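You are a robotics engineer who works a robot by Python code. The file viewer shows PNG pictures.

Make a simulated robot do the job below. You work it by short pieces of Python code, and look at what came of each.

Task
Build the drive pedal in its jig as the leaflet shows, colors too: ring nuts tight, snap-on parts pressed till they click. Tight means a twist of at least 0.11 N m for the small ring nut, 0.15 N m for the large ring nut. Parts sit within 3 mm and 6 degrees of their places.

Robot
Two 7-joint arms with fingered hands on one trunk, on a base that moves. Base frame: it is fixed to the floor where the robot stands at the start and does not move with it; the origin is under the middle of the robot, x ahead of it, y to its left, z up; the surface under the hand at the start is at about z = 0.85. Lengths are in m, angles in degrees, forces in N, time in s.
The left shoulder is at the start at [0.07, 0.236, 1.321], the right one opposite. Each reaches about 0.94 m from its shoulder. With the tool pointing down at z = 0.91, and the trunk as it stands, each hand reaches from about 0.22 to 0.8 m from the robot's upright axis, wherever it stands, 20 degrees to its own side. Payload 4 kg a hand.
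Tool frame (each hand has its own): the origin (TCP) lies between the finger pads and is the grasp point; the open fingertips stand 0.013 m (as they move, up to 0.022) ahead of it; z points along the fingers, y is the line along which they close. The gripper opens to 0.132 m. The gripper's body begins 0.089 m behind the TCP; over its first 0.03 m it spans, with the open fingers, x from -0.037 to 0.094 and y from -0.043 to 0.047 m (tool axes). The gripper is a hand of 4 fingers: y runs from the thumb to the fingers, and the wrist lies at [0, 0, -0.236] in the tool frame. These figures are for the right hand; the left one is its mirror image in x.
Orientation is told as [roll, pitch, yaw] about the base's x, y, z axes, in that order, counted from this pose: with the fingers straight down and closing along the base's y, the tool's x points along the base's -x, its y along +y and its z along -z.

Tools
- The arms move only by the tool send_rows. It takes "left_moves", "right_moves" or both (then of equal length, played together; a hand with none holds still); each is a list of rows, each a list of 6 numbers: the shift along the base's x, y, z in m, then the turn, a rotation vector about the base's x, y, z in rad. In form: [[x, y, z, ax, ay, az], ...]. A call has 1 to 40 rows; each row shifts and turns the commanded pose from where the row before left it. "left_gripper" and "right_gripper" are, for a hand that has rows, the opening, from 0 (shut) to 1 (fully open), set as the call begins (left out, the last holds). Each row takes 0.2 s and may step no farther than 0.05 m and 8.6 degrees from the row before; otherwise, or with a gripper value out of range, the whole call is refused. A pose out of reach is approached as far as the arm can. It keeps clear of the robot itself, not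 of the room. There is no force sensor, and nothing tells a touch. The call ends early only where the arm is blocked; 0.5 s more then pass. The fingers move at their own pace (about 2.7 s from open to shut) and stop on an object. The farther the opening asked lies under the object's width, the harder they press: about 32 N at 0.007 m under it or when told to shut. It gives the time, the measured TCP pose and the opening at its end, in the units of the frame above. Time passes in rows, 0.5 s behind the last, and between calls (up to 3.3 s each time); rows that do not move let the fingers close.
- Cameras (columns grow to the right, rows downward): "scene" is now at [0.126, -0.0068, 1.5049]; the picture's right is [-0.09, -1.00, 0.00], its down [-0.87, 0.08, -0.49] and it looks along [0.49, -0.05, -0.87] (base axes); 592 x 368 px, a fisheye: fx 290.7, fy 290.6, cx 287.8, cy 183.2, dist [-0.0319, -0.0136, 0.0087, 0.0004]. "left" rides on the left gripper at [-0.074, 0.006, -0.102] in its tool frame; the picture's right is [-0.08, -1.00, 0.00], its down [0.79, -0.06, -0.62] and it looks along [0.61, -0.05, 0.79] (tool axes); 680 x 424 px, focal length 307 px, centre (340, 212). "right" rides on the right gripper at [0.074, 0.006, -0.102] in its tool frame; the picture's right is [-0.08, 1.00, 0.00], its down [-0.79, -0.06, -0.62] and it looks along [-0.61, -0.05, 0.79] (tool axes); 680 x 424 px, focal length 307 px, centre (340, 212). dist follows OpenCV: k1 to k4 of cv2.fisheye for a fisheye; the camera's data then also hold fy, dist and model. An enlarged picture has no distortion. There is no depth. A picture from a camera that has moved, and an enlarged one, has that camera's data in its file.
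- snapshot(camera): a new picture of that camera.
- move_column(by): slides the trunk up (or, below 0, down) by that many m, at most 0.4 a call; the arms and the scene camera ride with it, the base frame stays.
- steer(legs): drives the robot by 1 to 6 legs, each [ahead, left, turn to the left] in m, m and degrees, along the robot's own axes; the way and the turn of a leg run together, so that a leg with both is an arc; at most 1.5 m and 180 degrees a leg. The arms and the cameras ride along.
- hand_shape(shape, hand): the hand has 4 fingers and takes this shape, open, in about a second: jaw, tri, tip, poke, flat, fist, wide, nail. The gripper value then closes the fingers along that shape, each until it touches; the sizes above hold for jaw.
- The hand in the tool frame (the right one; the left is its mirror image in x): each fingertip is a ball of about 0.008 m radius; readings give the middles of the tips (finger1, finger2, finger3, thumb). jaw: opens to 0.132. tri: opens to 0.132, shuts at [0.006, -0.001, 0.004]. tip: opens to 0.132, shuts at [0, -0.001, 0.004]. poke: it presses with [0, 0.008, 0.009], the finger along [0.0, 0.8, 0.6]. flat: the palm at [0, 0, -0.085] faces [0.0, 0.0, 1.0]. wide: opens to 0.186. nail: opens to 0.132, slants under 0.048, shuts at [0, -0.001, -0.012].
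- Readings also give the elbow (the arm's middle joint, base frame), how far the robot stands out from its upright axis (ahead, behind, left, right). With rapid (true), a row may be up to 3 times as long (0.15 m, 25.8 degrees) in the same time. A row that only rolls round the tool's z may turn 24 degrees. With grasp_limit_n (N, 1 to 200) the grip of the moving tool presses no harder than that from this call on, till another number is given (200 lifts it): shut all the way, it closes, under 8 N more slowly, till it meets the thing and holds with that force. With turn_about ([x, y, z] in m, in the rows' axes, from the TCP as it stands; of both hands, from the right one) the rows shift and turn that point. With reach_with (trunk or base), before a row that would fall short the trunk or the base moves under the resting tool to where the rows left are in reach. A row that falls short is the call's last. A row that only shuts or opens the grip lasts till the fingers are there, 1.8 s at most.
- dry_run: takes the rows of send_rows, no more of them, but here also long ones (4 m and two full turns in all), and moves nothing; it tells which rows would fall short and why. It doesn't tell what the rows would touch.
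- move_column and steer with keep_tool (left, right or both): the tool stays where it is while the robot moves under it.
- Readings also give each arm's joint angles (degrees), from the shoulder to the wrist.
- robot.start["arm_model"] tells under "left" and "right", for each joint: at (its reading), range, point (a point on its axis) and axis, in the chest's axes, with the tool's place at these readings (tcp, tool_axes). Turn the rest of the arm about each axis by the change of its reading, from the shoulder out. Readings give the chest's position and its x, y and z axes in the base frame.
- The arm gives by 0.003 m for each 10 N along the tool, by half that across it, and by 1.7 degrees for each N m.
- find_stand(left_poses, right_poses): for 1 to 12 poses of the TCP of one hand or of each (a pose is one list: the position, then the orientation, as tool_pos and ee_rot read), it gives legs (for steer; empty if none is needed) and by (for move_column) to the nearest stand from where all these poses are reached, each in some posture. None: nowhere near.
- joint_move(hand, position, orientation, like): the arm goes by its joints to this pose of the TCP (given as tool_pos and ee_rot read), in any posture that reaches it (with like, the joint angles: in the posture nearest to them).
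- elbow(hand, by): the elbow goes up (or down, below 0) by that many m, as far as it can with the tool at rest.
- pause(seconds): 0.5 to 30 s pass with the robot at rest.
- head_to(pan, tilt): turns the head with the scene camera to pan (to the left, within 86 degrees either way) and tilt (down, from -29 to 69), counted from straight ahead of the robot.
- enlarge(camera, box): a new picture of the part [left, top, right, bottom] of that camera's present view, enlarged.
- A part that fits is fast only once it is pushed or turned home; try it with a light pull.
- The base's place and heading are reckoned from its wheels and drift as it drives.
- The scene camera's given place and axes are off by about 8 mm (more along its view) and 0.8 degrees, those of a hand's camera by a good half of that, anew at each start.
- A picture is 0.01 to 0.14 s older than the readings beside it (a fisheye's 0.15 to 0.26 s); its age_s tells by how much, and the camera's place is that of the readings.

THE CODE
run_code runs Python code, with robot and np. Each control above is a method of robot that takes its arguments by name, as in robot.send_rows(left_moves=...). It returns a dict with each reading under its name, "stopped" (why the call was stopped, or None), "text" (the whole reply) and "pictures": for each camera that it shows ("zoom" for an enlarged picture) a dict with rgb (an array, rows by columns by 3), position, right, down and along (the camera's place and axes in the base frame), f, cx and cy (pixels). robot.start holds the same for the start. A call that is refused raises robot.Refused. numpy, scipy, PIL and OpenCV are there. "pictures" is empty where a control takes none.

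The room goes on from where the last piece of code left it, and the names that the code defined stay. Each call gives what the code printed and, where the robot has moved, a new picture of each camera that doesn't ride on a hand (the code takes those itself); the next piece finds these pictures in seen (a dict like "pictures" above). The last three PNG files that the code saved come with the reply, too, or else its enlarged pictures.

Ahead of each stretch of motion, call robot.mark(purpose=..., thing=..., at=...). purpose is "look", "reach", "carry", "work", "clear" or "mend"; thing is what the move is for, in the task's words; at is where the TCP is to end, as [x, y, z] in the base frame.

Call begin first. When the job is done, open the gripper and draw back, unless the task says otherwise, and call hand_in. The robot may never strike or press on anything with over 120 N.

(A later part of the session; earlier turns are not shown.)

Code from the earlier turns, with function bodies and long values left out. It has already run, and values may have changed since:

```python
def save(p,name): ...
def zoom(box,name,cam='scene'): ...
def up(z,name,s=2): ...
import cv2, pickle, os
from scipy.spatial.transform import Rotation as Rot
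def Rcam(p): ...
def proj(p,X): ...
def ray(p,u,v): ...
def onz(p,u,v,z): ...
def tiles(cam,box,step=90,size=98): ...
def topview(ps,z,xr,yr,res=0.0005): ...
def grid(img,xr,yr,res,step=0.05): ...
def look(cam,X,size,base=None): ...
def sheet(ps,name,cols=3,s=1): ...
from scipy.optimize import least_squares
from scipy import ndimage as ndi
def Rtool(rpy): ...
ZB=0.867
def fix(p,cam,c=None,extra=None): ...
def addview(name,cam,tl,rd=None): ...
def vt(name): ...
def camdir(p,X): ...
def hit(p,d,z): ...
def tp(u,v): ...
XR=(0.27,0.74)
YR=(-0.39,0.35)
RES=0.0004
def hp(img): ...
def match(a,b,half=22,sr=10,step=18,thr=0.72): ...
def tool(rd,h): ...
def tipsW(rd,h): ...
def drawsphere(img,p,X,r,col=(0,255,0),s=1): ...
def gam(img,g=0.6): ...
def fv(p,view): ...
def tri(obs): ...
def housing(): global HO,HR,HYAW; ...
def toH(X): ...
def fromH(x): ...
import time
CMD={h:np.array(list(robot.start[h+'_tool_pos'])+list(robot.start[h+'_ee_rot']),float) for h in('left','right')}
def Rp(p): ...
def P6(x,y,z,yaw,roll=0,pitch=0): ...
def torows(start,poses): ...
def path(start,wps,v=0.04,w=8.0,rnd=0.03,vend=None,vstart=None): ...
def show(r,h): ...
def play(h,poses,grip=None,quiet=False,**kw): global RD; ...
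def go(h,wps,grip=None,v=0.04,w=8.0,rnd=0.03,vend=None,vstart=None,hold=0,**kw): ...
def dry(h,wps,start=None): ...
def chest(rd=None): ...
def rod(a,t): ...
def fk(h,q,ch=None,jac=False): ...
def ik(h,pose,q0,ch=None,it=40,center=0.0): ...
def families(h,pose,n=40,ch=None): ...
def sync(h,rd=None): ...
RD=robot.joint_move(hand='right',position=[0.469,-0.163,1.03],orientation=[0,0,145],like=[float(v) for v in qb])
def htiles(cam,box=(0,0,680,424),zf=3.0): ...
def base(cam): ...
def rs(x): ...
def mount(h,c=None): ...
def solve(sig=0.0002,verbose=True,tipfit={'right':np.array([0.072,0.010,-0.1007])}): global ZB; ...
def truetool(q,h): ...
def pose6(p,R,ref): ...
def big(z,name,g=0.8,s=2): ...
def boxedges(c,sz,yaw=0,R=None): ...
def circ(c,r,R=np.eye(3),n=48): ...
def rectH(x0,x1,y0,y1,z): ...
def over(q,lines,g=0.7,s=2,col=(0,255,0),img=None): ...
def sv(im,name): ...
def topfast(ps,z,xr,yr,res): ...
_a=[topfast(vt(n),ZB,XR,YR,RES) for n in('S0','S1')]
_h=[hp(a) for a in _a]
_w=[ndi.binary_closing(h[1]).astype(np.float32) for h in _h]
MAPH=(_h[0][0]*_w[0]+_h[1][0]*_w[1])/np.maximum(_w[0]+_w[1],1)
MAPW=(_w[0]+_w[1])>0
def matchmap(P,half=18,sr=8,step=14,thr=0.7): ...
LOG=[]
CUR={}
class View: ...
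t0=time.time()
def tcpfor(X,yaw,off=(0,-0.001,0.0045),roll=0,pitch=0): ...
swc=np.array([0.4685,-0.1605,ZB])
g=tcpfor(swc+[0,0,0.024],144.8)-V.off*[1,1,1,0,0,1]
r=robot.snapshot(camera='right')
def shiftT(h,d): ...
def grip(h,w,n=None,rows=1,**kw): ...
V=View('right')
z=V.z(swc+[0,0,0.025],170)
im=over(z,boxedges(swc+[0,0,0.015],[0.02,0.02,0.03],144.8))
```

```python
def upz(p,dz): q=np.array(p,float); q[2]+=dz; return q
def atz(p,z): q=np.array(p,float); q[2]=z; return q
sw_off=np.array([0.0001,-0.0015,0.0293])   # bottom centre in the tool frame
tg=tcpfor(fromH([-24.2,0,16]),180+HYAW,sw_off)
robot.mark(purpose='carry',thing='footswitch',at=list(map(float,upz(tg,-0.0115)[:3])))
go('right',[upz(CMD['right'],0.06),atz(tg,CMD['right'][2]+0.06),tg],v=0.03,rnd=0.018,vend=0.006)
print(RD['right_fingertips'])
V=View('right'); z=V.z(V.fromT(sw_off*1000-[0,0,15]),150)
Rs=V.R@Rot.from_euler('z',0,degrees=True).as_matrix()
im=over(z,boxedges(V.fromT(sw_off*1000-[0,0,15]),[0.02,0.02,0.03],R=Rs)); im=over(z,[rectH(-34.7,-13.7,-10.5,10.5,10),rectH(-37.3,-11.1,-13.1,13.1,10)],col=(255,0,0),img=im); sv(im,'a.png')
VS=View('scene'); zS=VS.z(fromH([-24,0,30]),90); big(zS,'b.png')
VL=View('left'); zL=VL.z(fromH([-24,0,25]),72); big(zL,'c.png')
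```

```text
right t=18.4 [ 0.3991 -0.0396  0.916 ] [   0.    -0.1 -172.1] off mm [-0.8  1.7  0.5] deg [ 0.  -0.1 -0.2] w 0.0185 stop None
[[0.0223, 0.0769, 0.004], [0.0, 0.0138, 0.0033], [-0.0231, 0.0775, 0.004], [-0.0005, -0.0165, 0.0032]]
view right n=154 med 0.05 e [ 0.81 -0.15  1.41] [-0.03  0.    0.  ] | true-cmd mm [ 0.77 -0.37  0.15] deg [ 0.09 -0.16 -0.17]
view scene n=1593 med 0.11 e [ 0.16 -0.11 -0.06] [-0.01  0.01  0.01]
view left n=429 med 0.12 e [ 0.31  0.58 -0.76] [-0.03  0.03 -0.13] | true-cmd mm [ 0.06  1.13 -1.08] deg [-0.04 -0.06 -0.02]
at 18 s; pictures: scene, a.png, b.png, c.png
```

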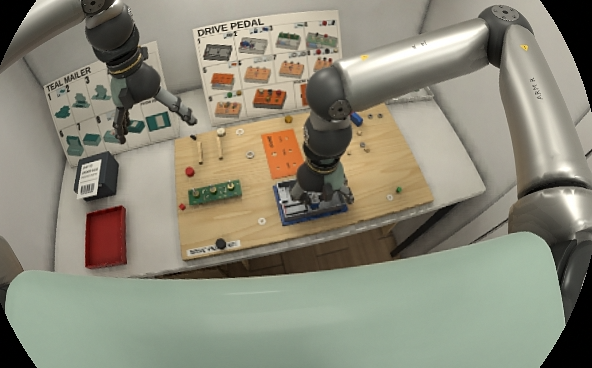

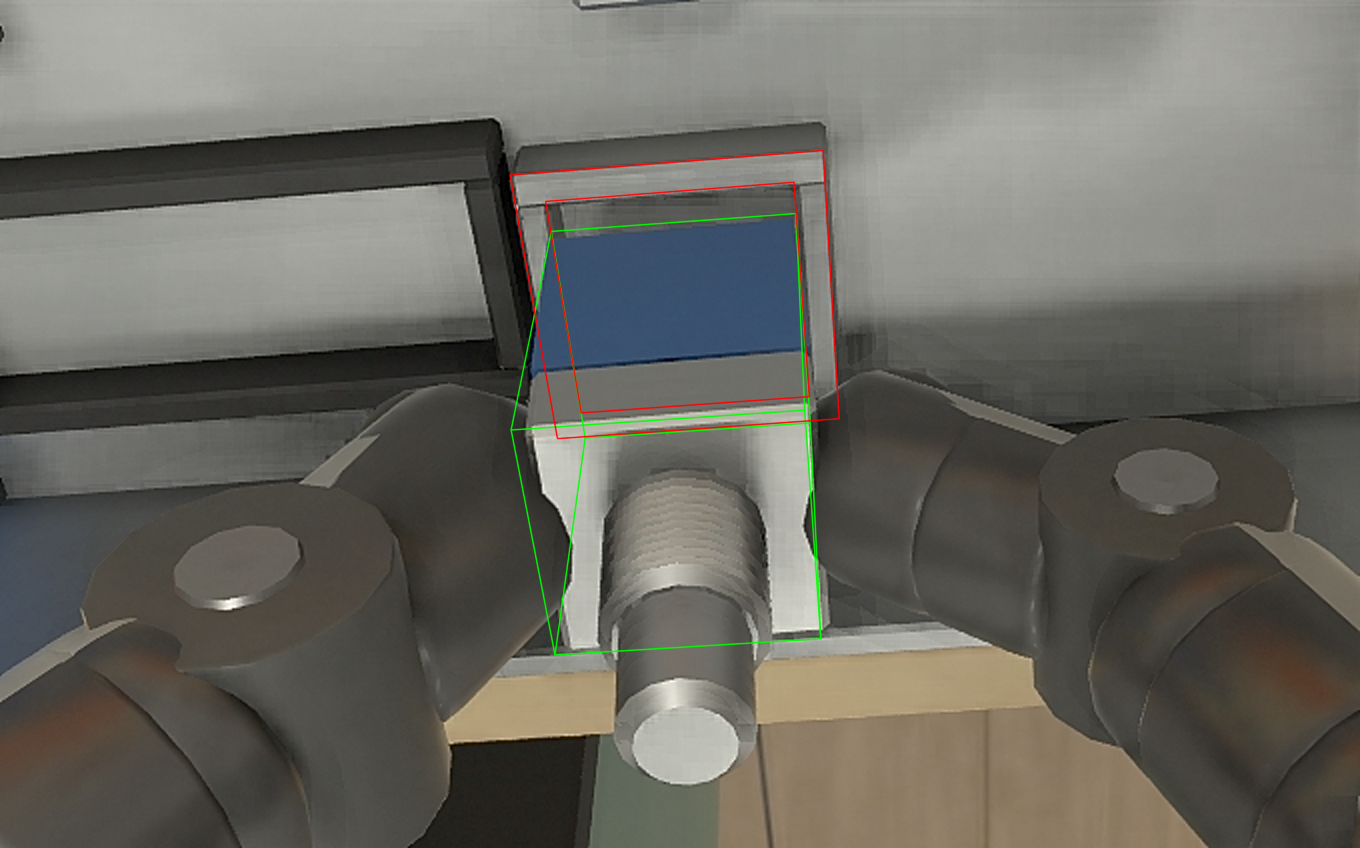

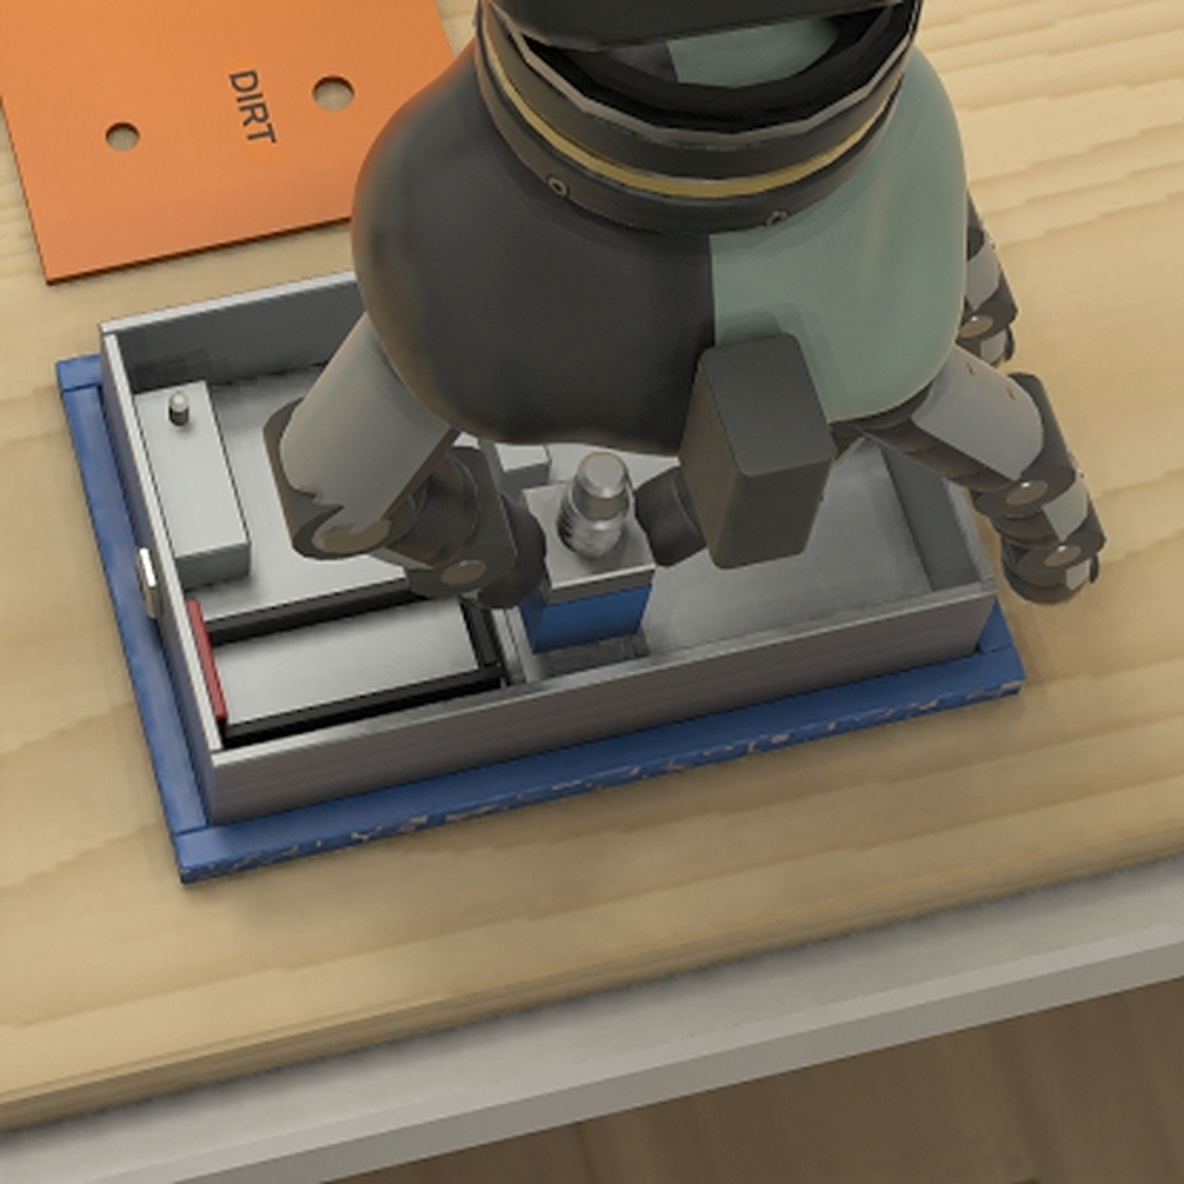

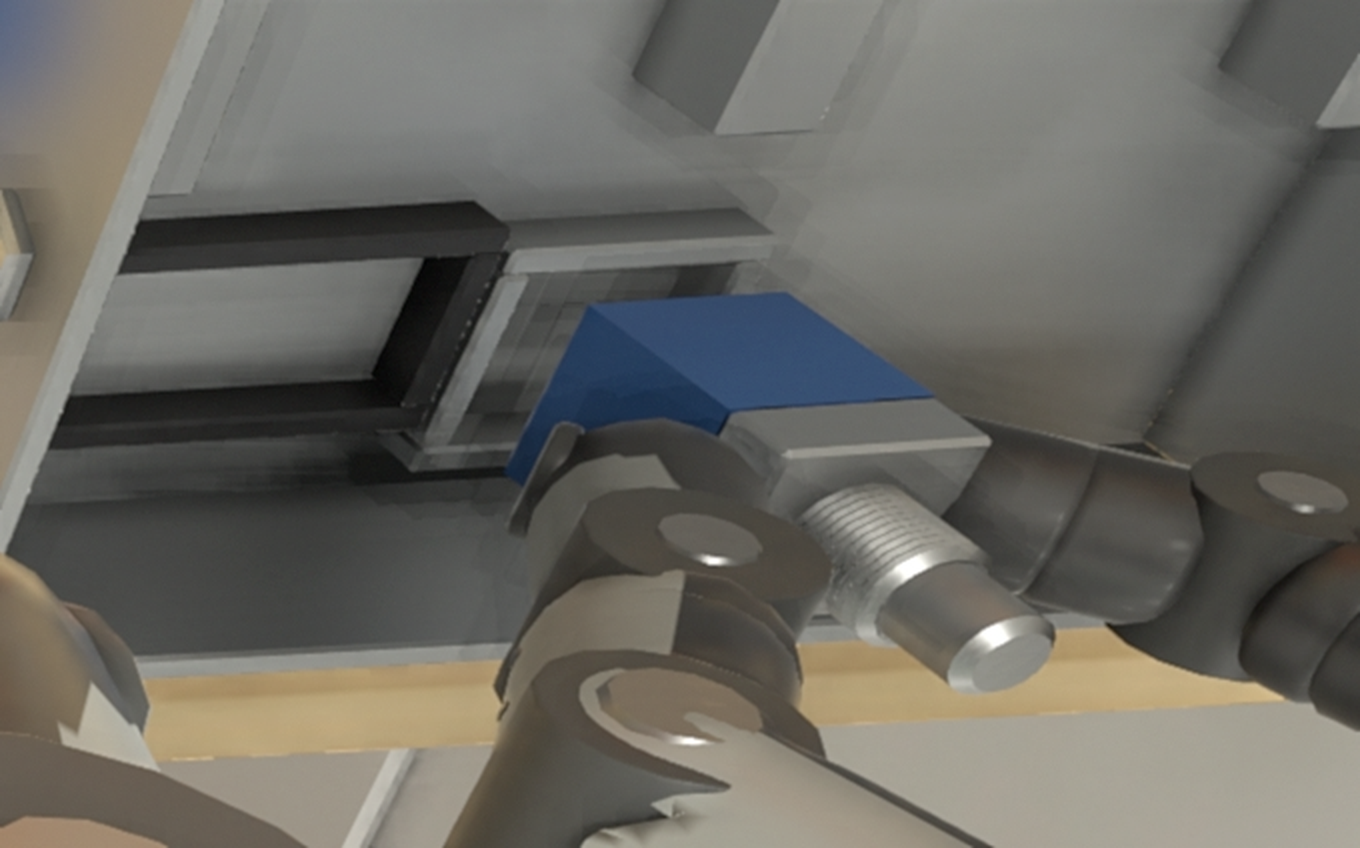

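```python
def tipsnow(h):
    r=robot.dry_run(**{h+'_moves':[[0,0,0,0,0,0]]}); k=[k for k in r if 'fingertips' in k and k.startswith(h)][0]; return np.array(r[k])
T=tipsnow('right'); print(np.round(toH(T),1)); print(np.round(V.toT(T),1))
def fitpose(obs,X0,R0_,prior=None,free=(1,1,1,1,1,1)):
    """obs: (picture,u,v in 2x px, model point in mm)"""
    fr=np.array(free,bool)
    def un(y):
        x=np.zeros(6);x[fr]=y; return X0+x[:3],Rot.from_rotvec(x[3:]).as_matrix()@R0_,x
    def res(y):
        X,R,x=un(y); r=[]
        for q,u,v,m in obs:
            w=X+R@np.array(m)/1000-q['position']; r.append((proj(q,w+q['position'])[0]-[u/2,v/2])*(w@q['along'])/q['f']/0.00015)
        r=np.concatenate(r)
        return r if prior is None else np.r_[r,x/np.array(prior)]
    s=least_squares(res,np.zeros(fr.sum()),x_scale=1e-3); X,R,x=un(s.x)
    print('fit resid mm',np.round(s.fun[:2*len(obs)]*0.15,2)); return X,R
obs=[(z,553,240,(10,10,0)),(z,796,221,(10,-10,0)),(z,685,745,(0,0,51.2)),(z,533,428,(9.4,9.4,29.7)),(z,806,409,(9.4,-9.4,29.7)),(z,570,647,(-9.4,9.4,29.7)),
 (zL,593,306,(10,10,0)),(zL,787,293,(10,-10,0)),(zL,506,471,(-10,10,0)),(zL,1005,661,(0,0,51.2)),(zS,535,653,(-10,10,0)),(zS,639,632,(-10,-10,0)),(zS,603,474,(0,0,51.2))]
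X,R=fitpose(obs,fromH([-24.2,0,16]),HR); print(toH(X),Rot.from_matrix(HR.T@R).as_rotvec(degrees=True),V.toT(X))
im=over(zS,[rectH(-45,45,-72.6,72.6,34.5)])
for t in T: drawsphere(im,zS,t,0.008,s=2)
sv(im,'a.png')
```

```text
[[ -1.7 -78.1  40.8]
 [-24.1 -15.4  40.8]
 [-47.1 -77.8  40.8]
 [-24.7  16.   41.8]]
[[ 22.1  76.1   4.7]
 [ -0.5  13.4   4.6]
 [-23.2  75.9   4.8]
 [ -1.2 -18.    3.6]]
fit resid mm [-0.07 -0.47  0.28 -0.58 -0.48  0.17 -0.26  0.7   0.11  0.51 -0.01  0.43 -0.3  -0.66  0.44 -0.63  0.1  -0.2   1.06 -0.02 -0.2   1.24  0.07  0.93 -0.45 -0.27]
[-23.0183  -0.8399  17.6378] [ 0.8446  0.4    -0.0372] [ 0.6493 -1.179  27.8061]
at 18 s; pictures: scene, a.png
```

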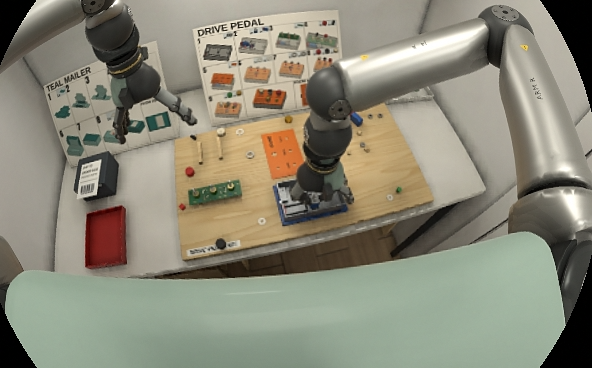

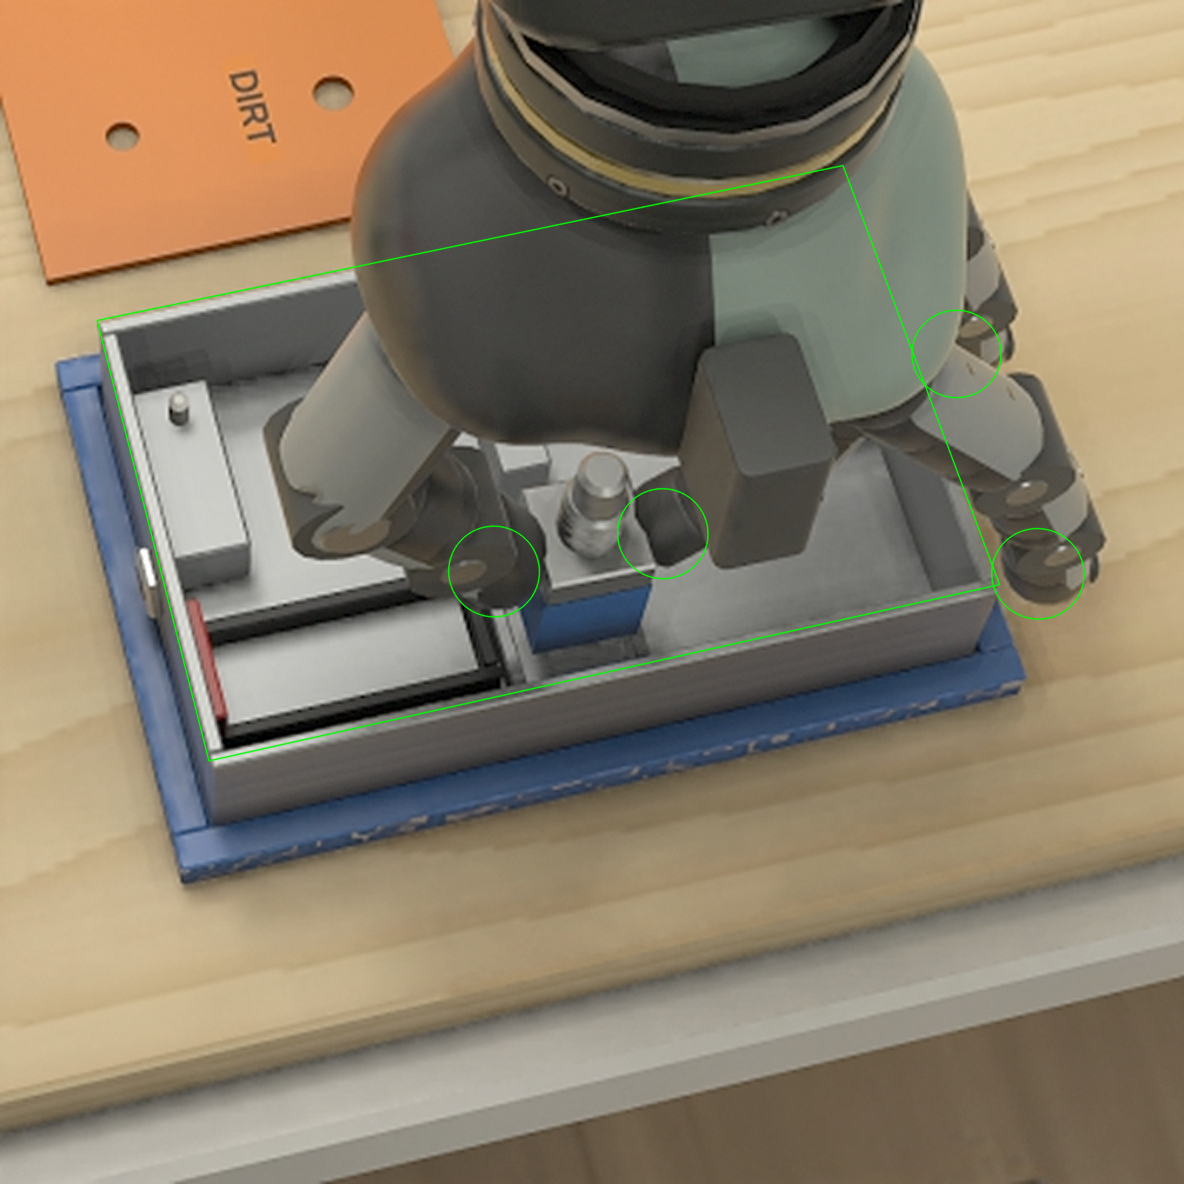

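```python
obs=[(z,553,240,(10,9.6,0.6)),(z,796,221,(10,-9.6,0.6)),(z,685,745,(0,0,51.2)),(z,533,428,(9.4,9.4,29.7)),(z,806,409,(9.4,-9.4,29.7)),(z,570,647,(-9.4,9.4,29.7))]
X,R=fitpose(obs,fromH([-24.2,0,16]),HR); print(toH(X),Rot.from_matrix(HR.T@R).as_rotvec(degrees=True),V.toT(X))
hl=[rectH(-34.7,-13.7,-10.5,10.5,10),rectH(-37.3,-11.1,-13.1,13.1,10),rectH(5,34.2,-4.6,4.6,17.7),rectH(-45,45,-72.6,72.6,34.5)]
m=boxedges(X+R@[0,0,0.015],[0.02,0.02,0.03],R=R)+[circ(X+R@[0,0,0.0512],0.0038,R)]
sv(over(zL,hl,col=(255,0,0),img=over(zL,m)),'a.png')
im=over(zS,hl,s=4,col=(255,0,0),img=over(zS,m,s=4)); sv(im[750:1550,700:1700],'b.png')
```

```text
fit resid mm [ 0.17 -0.17 -0.21 -0.12 -0.14 -0.4  -0.08  0.27  0.32  0.14 -0.06  0.27]
[-23.2119  -0.5927  17.6656] [ 1.5788  1.4568 -0.6903] [ 0.4548 -1.4257 27.7785]
at 18 s; pictures: a.png, b.png
```

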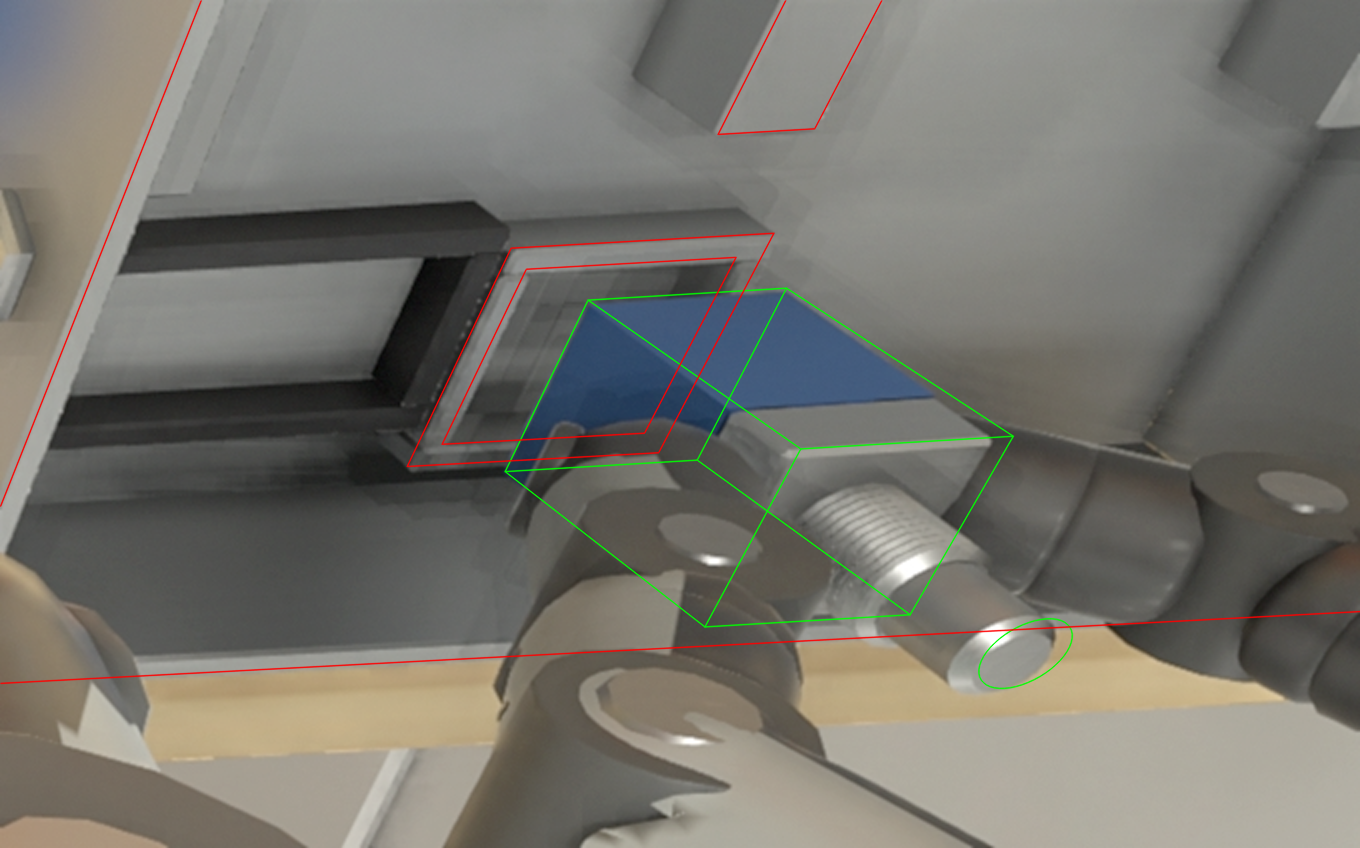

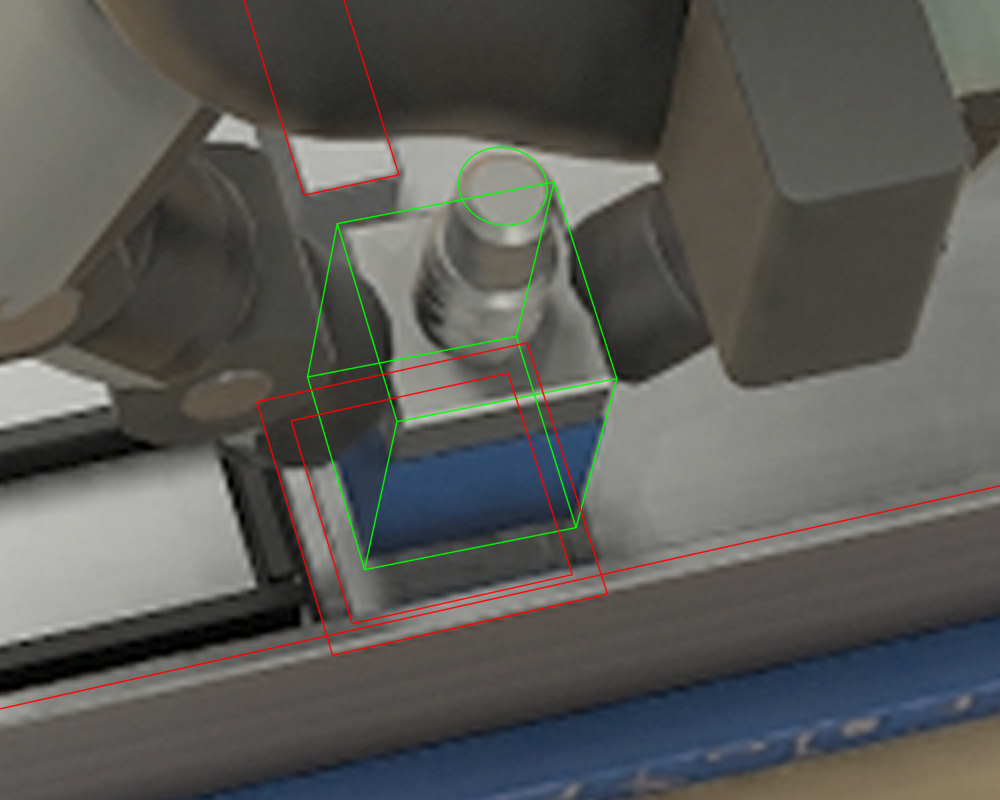

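```python
def T2(*obs,name=''):
    X,e=tri([(q,u/2,v/2) for q,u,v in obs]); print(name,'H',np.round(toH(X),2),'W',np.round(X,4),'err %.2f'%(e*1000)); return X
a=T2((z,685,745),(zL,1005,661),(zS,603,474),name='plunger')
c1=T2((z,533,428),(zL,786,458),(zS,520,488),name='top++')
c2=T2((z,806,409),(zL,987,443),name='top+-')
c3=T2((z,570,647),(zS,549,584),name='top-+')
b1=T2((z,553,240),(zL,593,306),name='bot++')
b2=T2((z,796,221),(zL,787,293),name='bot+-')
b3=T2((zS,535,653),(zL,506,471),name='bot-+')
m1=T2((z,530,374),(zL,729,412),name='mid++');m2=T2((z,809,351),(zL,933,398),name='mid+-')
```

```text
plunger H [-23.08  -1.87  68.11] W [ 0.4011 -0.0415  0.9383] err 0.46
top++ H [-13.01   8.29  47.15] W [ 0.4097 -0.03    0.9173] err 0.85
top+- H [-13.79 -10.59  45.9 ] W [ 0.4115 -0.0488  0.9161] err 0.18
top-+ H [-31.72   8.21  47.39] W [ 0.3912 -0.0327  0.9175] err 0.15
bot++ H [-13.32   9.08  18.32] W [ 0.4093 -0.0293  0.8885] err 0.09
bot+- H [-13.55 -10.52  17.65] W [ 0.4118 -0.0487  0.8878] err 0.03
bot-+ H [-32.5    9.28  18.73] W [ 0.3902 -0.0318  0.8889] err 0.59
mid++ H [-13.45   8.91  38.91] W [ 0.4091 -0.0294  0.9091] err 0.04
mid+- H [-13.76 -11.    37.98] W [ 0.4116 -0.0492  0.9081] err 0.04
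at 18 s; pictures: none, as the robot has not moved
```

```python
def moved(cmd,about,shift=(0,0,0),rotvec=(0,0,0)):
    """new commanded pose after turning about a world point (degrees) and shifting"""
    Rr=Rot.from_rotvec(np.array(rotvec,float),degrees=True).as_matrix(); p=np.array(about)+Rr@(cmd[:3]-np.array(about))+np.array(shift)
    return pose6(p,Rr@Rtool(cmd[3:]),cmd)
Xb=fromH([-23.1,-0.7,17.5])
tg=moved(CMD['right'],Xb,fromH([-24.2,0,16.5])-Xb,HR@np.array([-1.8,0,0.3]))
go('right',[tg],grip=0.012,v=0.001,hold=2); print(RD['right_fingertips']); print(np.round(toH(tipsnow('right')),1))
```

```text
right t=19.4 [ 0.3977 -0.0375  0.9153] [   1.6   -0.1 -171.7] off mm [-0.9  2.4  0.8] deg [-0.2 -0.1 -0.1] w 0.0185 stop None
[[0.0223, 0.0769, 0.004], [0.0, 0.0138, 0.0033], [-0.0231, 0.0775, 0.004], [-0.0005, -0.0165, 0.0032]]
[[ -1.4 -76.2  42.8]
 [-24.8 -13.3  40.8]
 [-47.9 -76.7  42.8]
 [-25.6  17.1  40.8]]
at 19 s; pictures: scene
```

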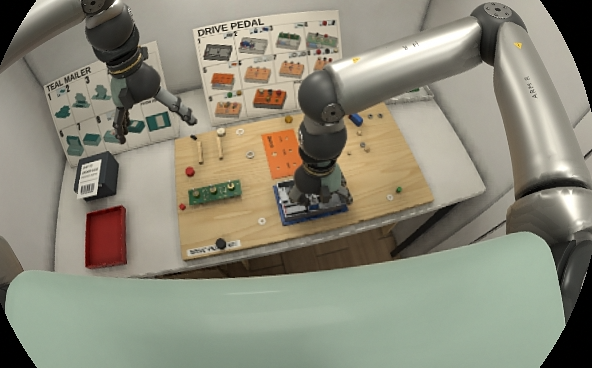

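```python
Xb=fromH([-24.2,0,16.5])
mid=moved(CMD['right'],Xb,fromH([-24.2,-0.1,13])-Xb,HR@np.array([-5.5,0,0]))
tg=upz(mid,-0.0045)
go('right',[mid,tg],v=0.002,w=2,rnd=0.001); print(RD['right_fingertips']); print(np.round(toH(tipsnow('right')),1))
V=View('right'); z=V.z(fromH([-24.2,0,20]),150); sv(over(z,hl[:2],col=(255,0,0)),'a.png')
zL=VL.z(fromH([-24,0,25]),72); big(zL,'c.png')
```

```text
right t=20.8 [ 0.3982 -0.0368  0.9054] [   7.3   -0.1 -171.7] off mm [ 0.   0.5 -0.9] deg [ 0.  -0.1 -0.1] w 0.0182 stop None
[[0.0223, 0.0769, 0.004], [0.0, 0.0138, 0.0033], [-0.0231, 0.0775, 0.004], [-0.0005, -0.0165, 0.0032]]
[[ -2.1 -74.   41.8]
 [-25.5 -11.1  33.8]
 [-47.5 -73.7  41.8]
 [-25.1  20.1  30.8]]
view right n=84 med 0.07 e [ 0.74 -0.4   1.73] [-0.1  -0.04  0.03] | true-cmd mm [ 0.96  0.06 -0.14] deg [ 0.09 -0.19 -0.02]
at 21 s; pictures: scene, a.png, c.png
```

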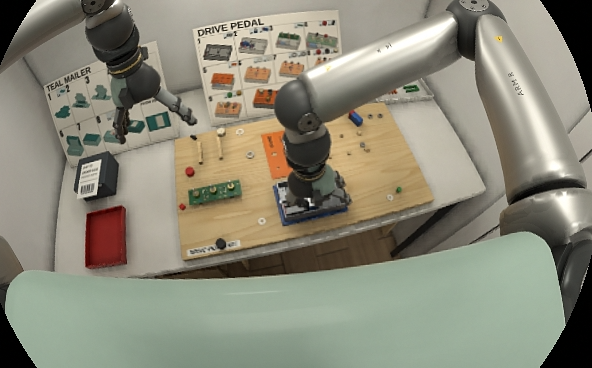

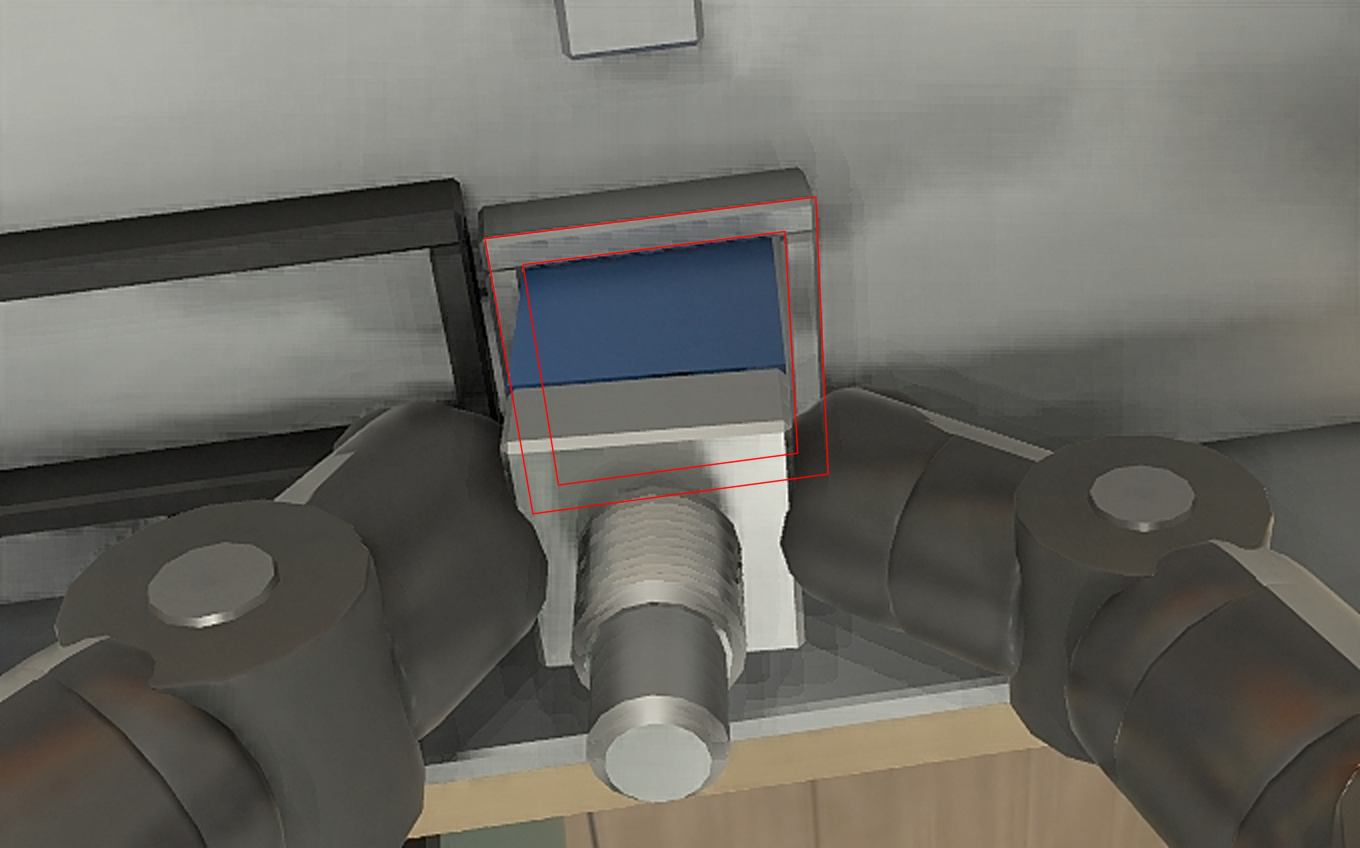

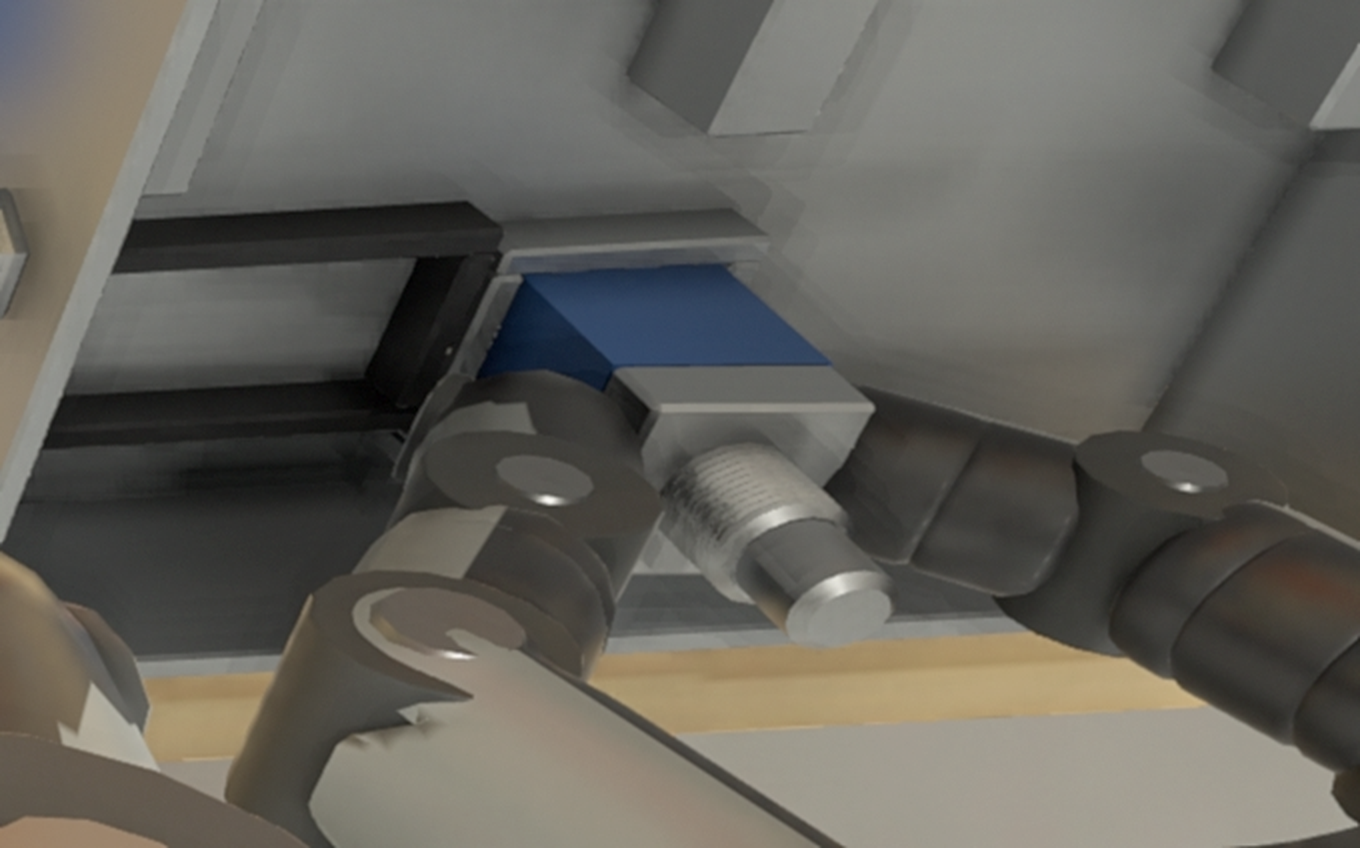

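```python
robot.mark(purpose='clear',thing='footswitch',at=list(map(float,CMD['right'][:3])))
grip('right',0.032); print(RD['right_fingertips']); print(np.round(V.toT(tipsnow('right')),1))
V=View('right'); z=V.z(fromH([-24.2,0,20]),150)
def swmodel(zb_): return boxedges(fromH([-24.2,0,zb_+15]),[0.02,0.02,0.03],R=HR)+[circ(fromH([-24.2,0,zb_+51]),0.0036)]
sv(over(z,swmodel(4.5)),'a.png')
zL=VL.z(fromH([-24,0,25]),72); sv(over(zL,swmodel(4.5)),'c.png')
```

```text
right t=22.3 [ 0.3981 -0.0364  0.9056] [   7.4    0.  -171.7] off mm [-0.1  0.9 -0.7] deg [ 0.1  0.  -0.1] w 0.0315 stop None
  tips [0.0001, 0.0243, 0.0055] [0.0003, -0.0258, 0.0044]
[[0.0228, 0.0979, -0.0092], [0.0001, 0.0243, 0.0055], [-0.0236, 0.0978, -0.0089], [0.0003, -0.0258, 0.0044]]
[[ 22.2  96.9  -8.5]
 [ -0.6  23.4   5.3]
 [-23.3  97.2  -8.3]
 [ -0.4 -26.3   3.8]]
view right n=88 med 0.07 e [ 0.56 -0.3   1.32] [-0.1  -0.06  0.03] | true-cmd mm [ 0.74  0.53 -0.31] deg [ 0.04 -0.16 -0.  ]
at 22 s; pictures: scene, a.png, c.png
```

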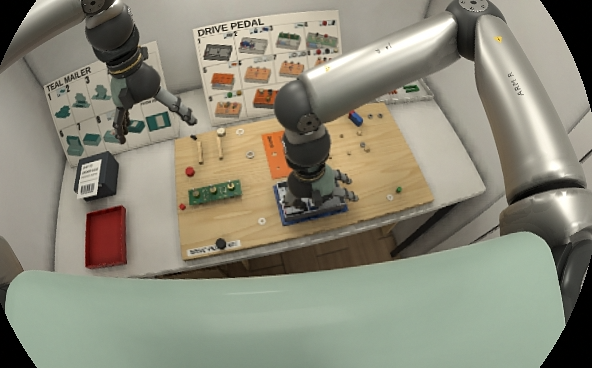

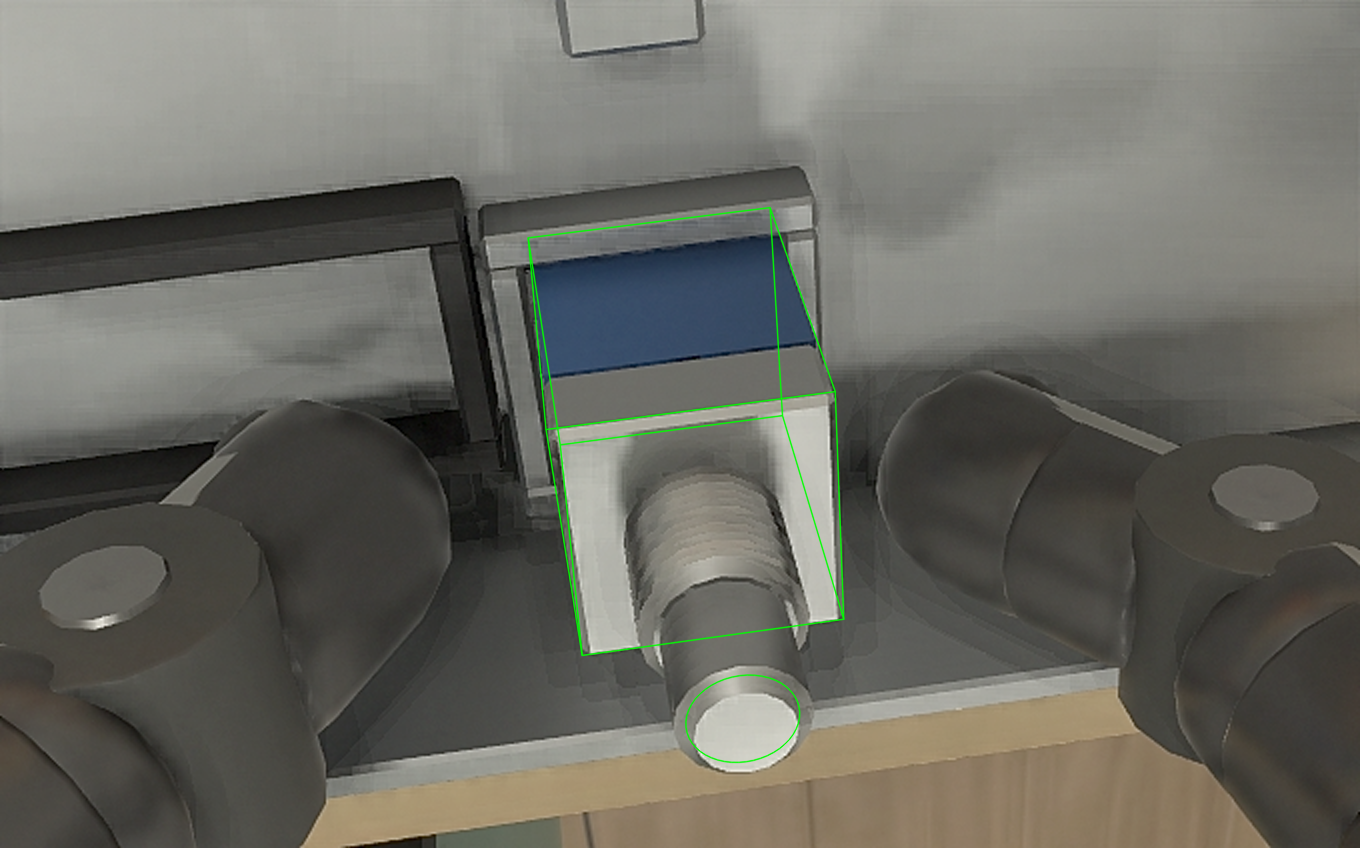

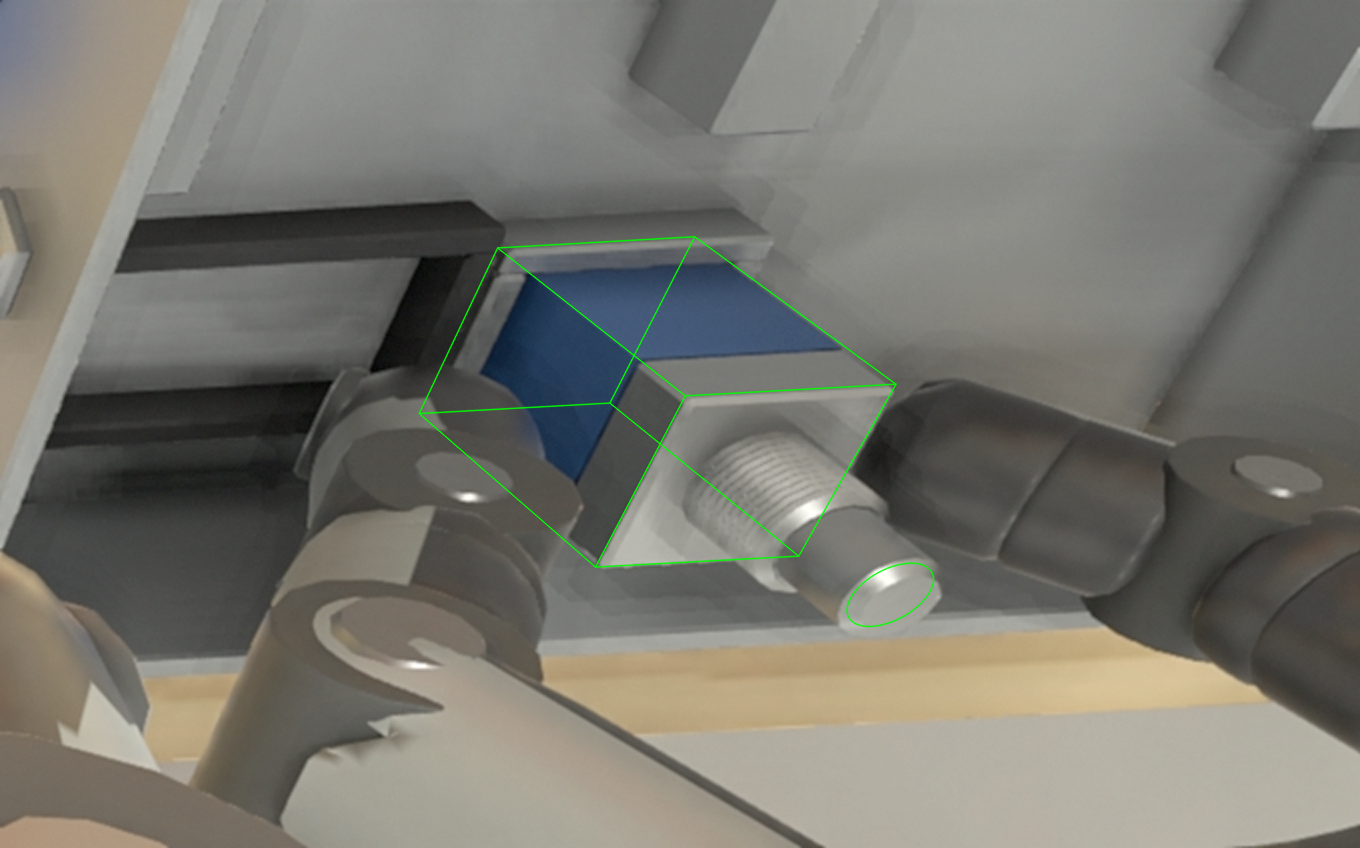

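```python
def virt(P,X,span=0.06,N=400,up=None):
    """a virtual picture centred on X out of a view's tiles"""
    if isinstance(P,str): P=vt(P)
    o=P[0]['position']; a=np.array(X)-o; D=np.linalg.norm(a); a/=D; up=HR[:,0] if up is None else np.array(up,float)
    r=np.cross(a,up); r/=np.linalg.norm(r); d=np.cross(a,r); f=N*D/span
    q=dict(position=o,right=r,down=d,along=a,f=f,cx=N/2,cy=N/2); Kv=np.array([[f,0,N/2-0.5],[0,f,N/2-0.5],[0,0,1]])
    img=np.zeros((N,N,3),np.uint8); best=np.zeros((N,N),np.float32)
    for p in P:
        K=np.array([[p['f'],0,p['cx']-0.5],[0,p['f'],p['cy']-0.5],[0,0,1]]); Hm=K@Rcam(p).T@Rcam(q)@np.linalg.inv(Kv)
        h,w=p['rgb'].shape[:2]; yy,xx=np.mgrid[:h,:w]; m=np.minimum(np.minimum(xx,w-1-xx),np.minimum(yy,h-1-yy)).astype(np.float32)
        im=cv2.warpPerspective(np.ascontiguousarray(p['rgb']),Hm,(N,N),flags=cv2.WARP_INVERSE_MAP|cv2.INTER_CUBIC); mm=cv2.warpPerspective(m,Hm,(N,N),flags=cv2.WARP_INVERSE_MAP|cv2.INTER_LINEAR)
        k=mm>best; img[k]=im[k]; best[k]=mm[k]
    q['rgb']=img; return q
Xb=np.array([0.668,-0.2,ZB+0.013]); qa=virt('S0',Xb,0.08,380); qb_=virt('R0',Xb,0.08,380)
sheet([over(qa,[]),over(qb_,[])],'a.png',2)
T2((z,1264,496),(zL,1278,475),name='finger DIP side'); T2((z,104,586),(zL,464,476),name='thumb DIP side')
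print(V.toT(T2((z,1264,496),(zL,1278,475))),V.toT(T2((z,104,586),(zL,464,476))))
print(T2((z,747,731),(zL,894,601),name='plunger'))
```

```text
finger DIP side H [-15.6  -34.09  51.34] W [ 0.413  -0.0723  0.9215] err 0.08
thumb DIP side H [-14.12  38.1   46.31] W [ 0.4044 -0.0006  0.9165] err 0.06
 H [-15.6  -34.09  51.34] W [ 0.413  -0.0723  0.9215] err 0.08
 H [-14.12  38.1   46.31] W [ 0.4044 -0.0006  0.9165] err 0.06
[  8.7514  38.8673 -10.6202] [ 10.6206 -33.3598 -14.8622]
plunger H [-24.56  -0.13  56.11] W [ 0.3994 -0.04    0.9263] err 0.07
[ 0.3994 -0.04    0.9263]
at 22 s; pictures: a.png
```

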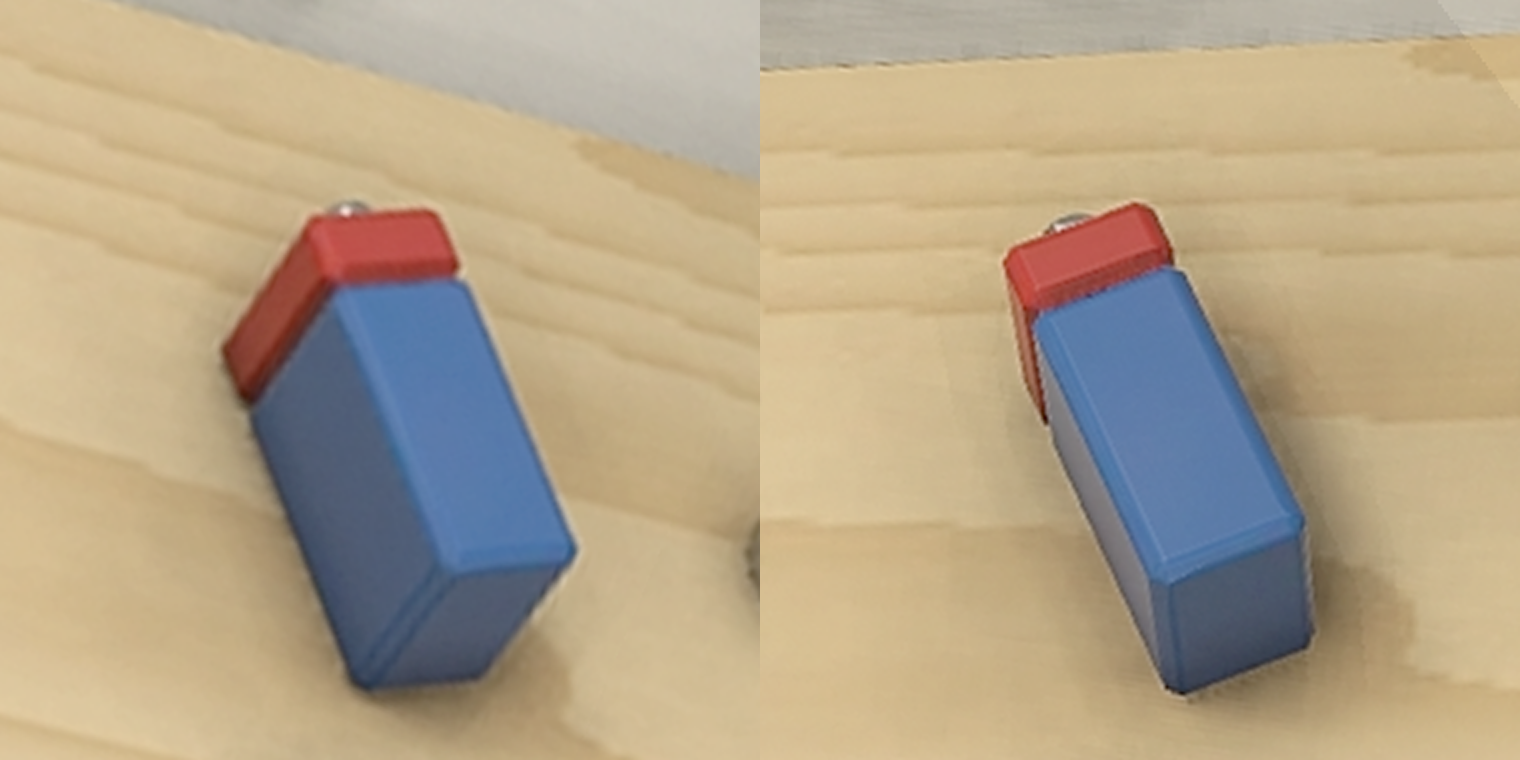

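```python
P=[T2((qa,*a),(qb_,b_[0]-760,b_[1]),name=n) for n,a,b_ in (('nl',(447,558),(1166,563)),('nr',(562,541),(1288,516)),('fl',(322,222),(1015,255)),('fr',(432,215),(1139,210)))]
batc=np.mean(P,0); d=P[2]+P[3]-P[0]-P[1]; batyaw=np.degrees(np.arctan2(d[1],d[0])); print(batc,batyaw,np.linalg.norm(d)/2,np.linalg.norm(P[0]-P[1]),np.linalg.norm(P[2]-P[3]),batc[2]-ZB)
m=boxedges([batc[0],batc[1],ZB+0.013],[0.0465,0.0168,0.026],batyaw)
sheet([over(qa,m),over(qb_,m)],'a.png',2)
# press the switch: shut tips over the plunger
top=fromH([-24.4,-0.1,56.1]); pr=tcpfor(top,180+HYAW,(0,-0.001,0.0095)); pr[0]-=0.0007
robot.mark(purpose='work',thing='footswitch',at=list(map(float,pr[:3])))
go('right',[upz(pr,0.008)],v=0.012,w=3,quiet=True)
go('right',[upz(pr,0.002)],grip=0.0,v=0.002,hold=1,grasp_limit_n=30); print(RD['right_fingertips'])
V=View('right')
go('right',[upz(pr,-0.008)],v=0.003); print(RD['right_fingertips'])
V=View('right'); z=V.z(fromH([-24.2,0,40]),150); zL=VL.z(fromH([-24,0,35]),72)
sheet([over(z,swmodel(4.5),s=1),over(zL,swmodel(4.5),s=1)],'b.png',2,1.15)
```

```text
nl H [ 190.63 -199.62   22.39] W [ 0.6404 -0.2073  0.8926] err 0.15
nr H [ 194.83 -211.87   24.13] W [ 0.6463 -0.2188  0.8943] err 0.15
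fl H [ 226.96 -184.13   25.64] W [ 0.6742 -0.1869  0.8958] err 0.11
fr H [ 232.53 -197.01   24.92] W [ 0.6816 -0.1989  0.8951] err 0.12
[ 0.6606 -0.203   0.8944] 30.345507642357944 0.04005471507065081 0.013068313630088613 0.01404906377918582 0.0242715055416719
right t=24.8 [ 0.3994 -0.0404  0.9371] [   0.3   -0.1 -171.6] off mm [ 0.4  0.5 -0.7] deg [ 0.3 -0.1  0.3] w 0.0078 stop None
[[0.0228, 0.0994, -0.0087], [-0.0002, 0.013, 0.0055], [-0.0228, 0.0992, -0.0087], [-0.0003, -0.0118, 0.0042]]
view right n=262 med 0.05 e [ 0.02 -1.38  0.87] [-0.11  0.03 -0.04] | true-cmd mm [ 0.85  0.3  -0.64] deg [ 0.23 -0.14  0.34]
right t=26.3 [ 0.4001 -0.0379  0.9354] [   0.1    0.2 -171.6] off mm [1.1 3.  7.6] deg [0.1 0.2 0.3] w 0.0 stop None
[[0.0222, 0.0964, -0.0069], [-0.0002, 0.0058, 0.0037], [-0.0238, 0.0959, -0.0061], [0.0003, -0.0064, 0.0027]]
view right n=247 med 0.07 e [1.14 0.6  0.32] [ 0.02 -0.04  0.  ] | true-cmd mm [1.65 1.41 7.23] deg [0.12 0.09 0.35]
at 26 s; pictures: scene, a.png, b.png
```

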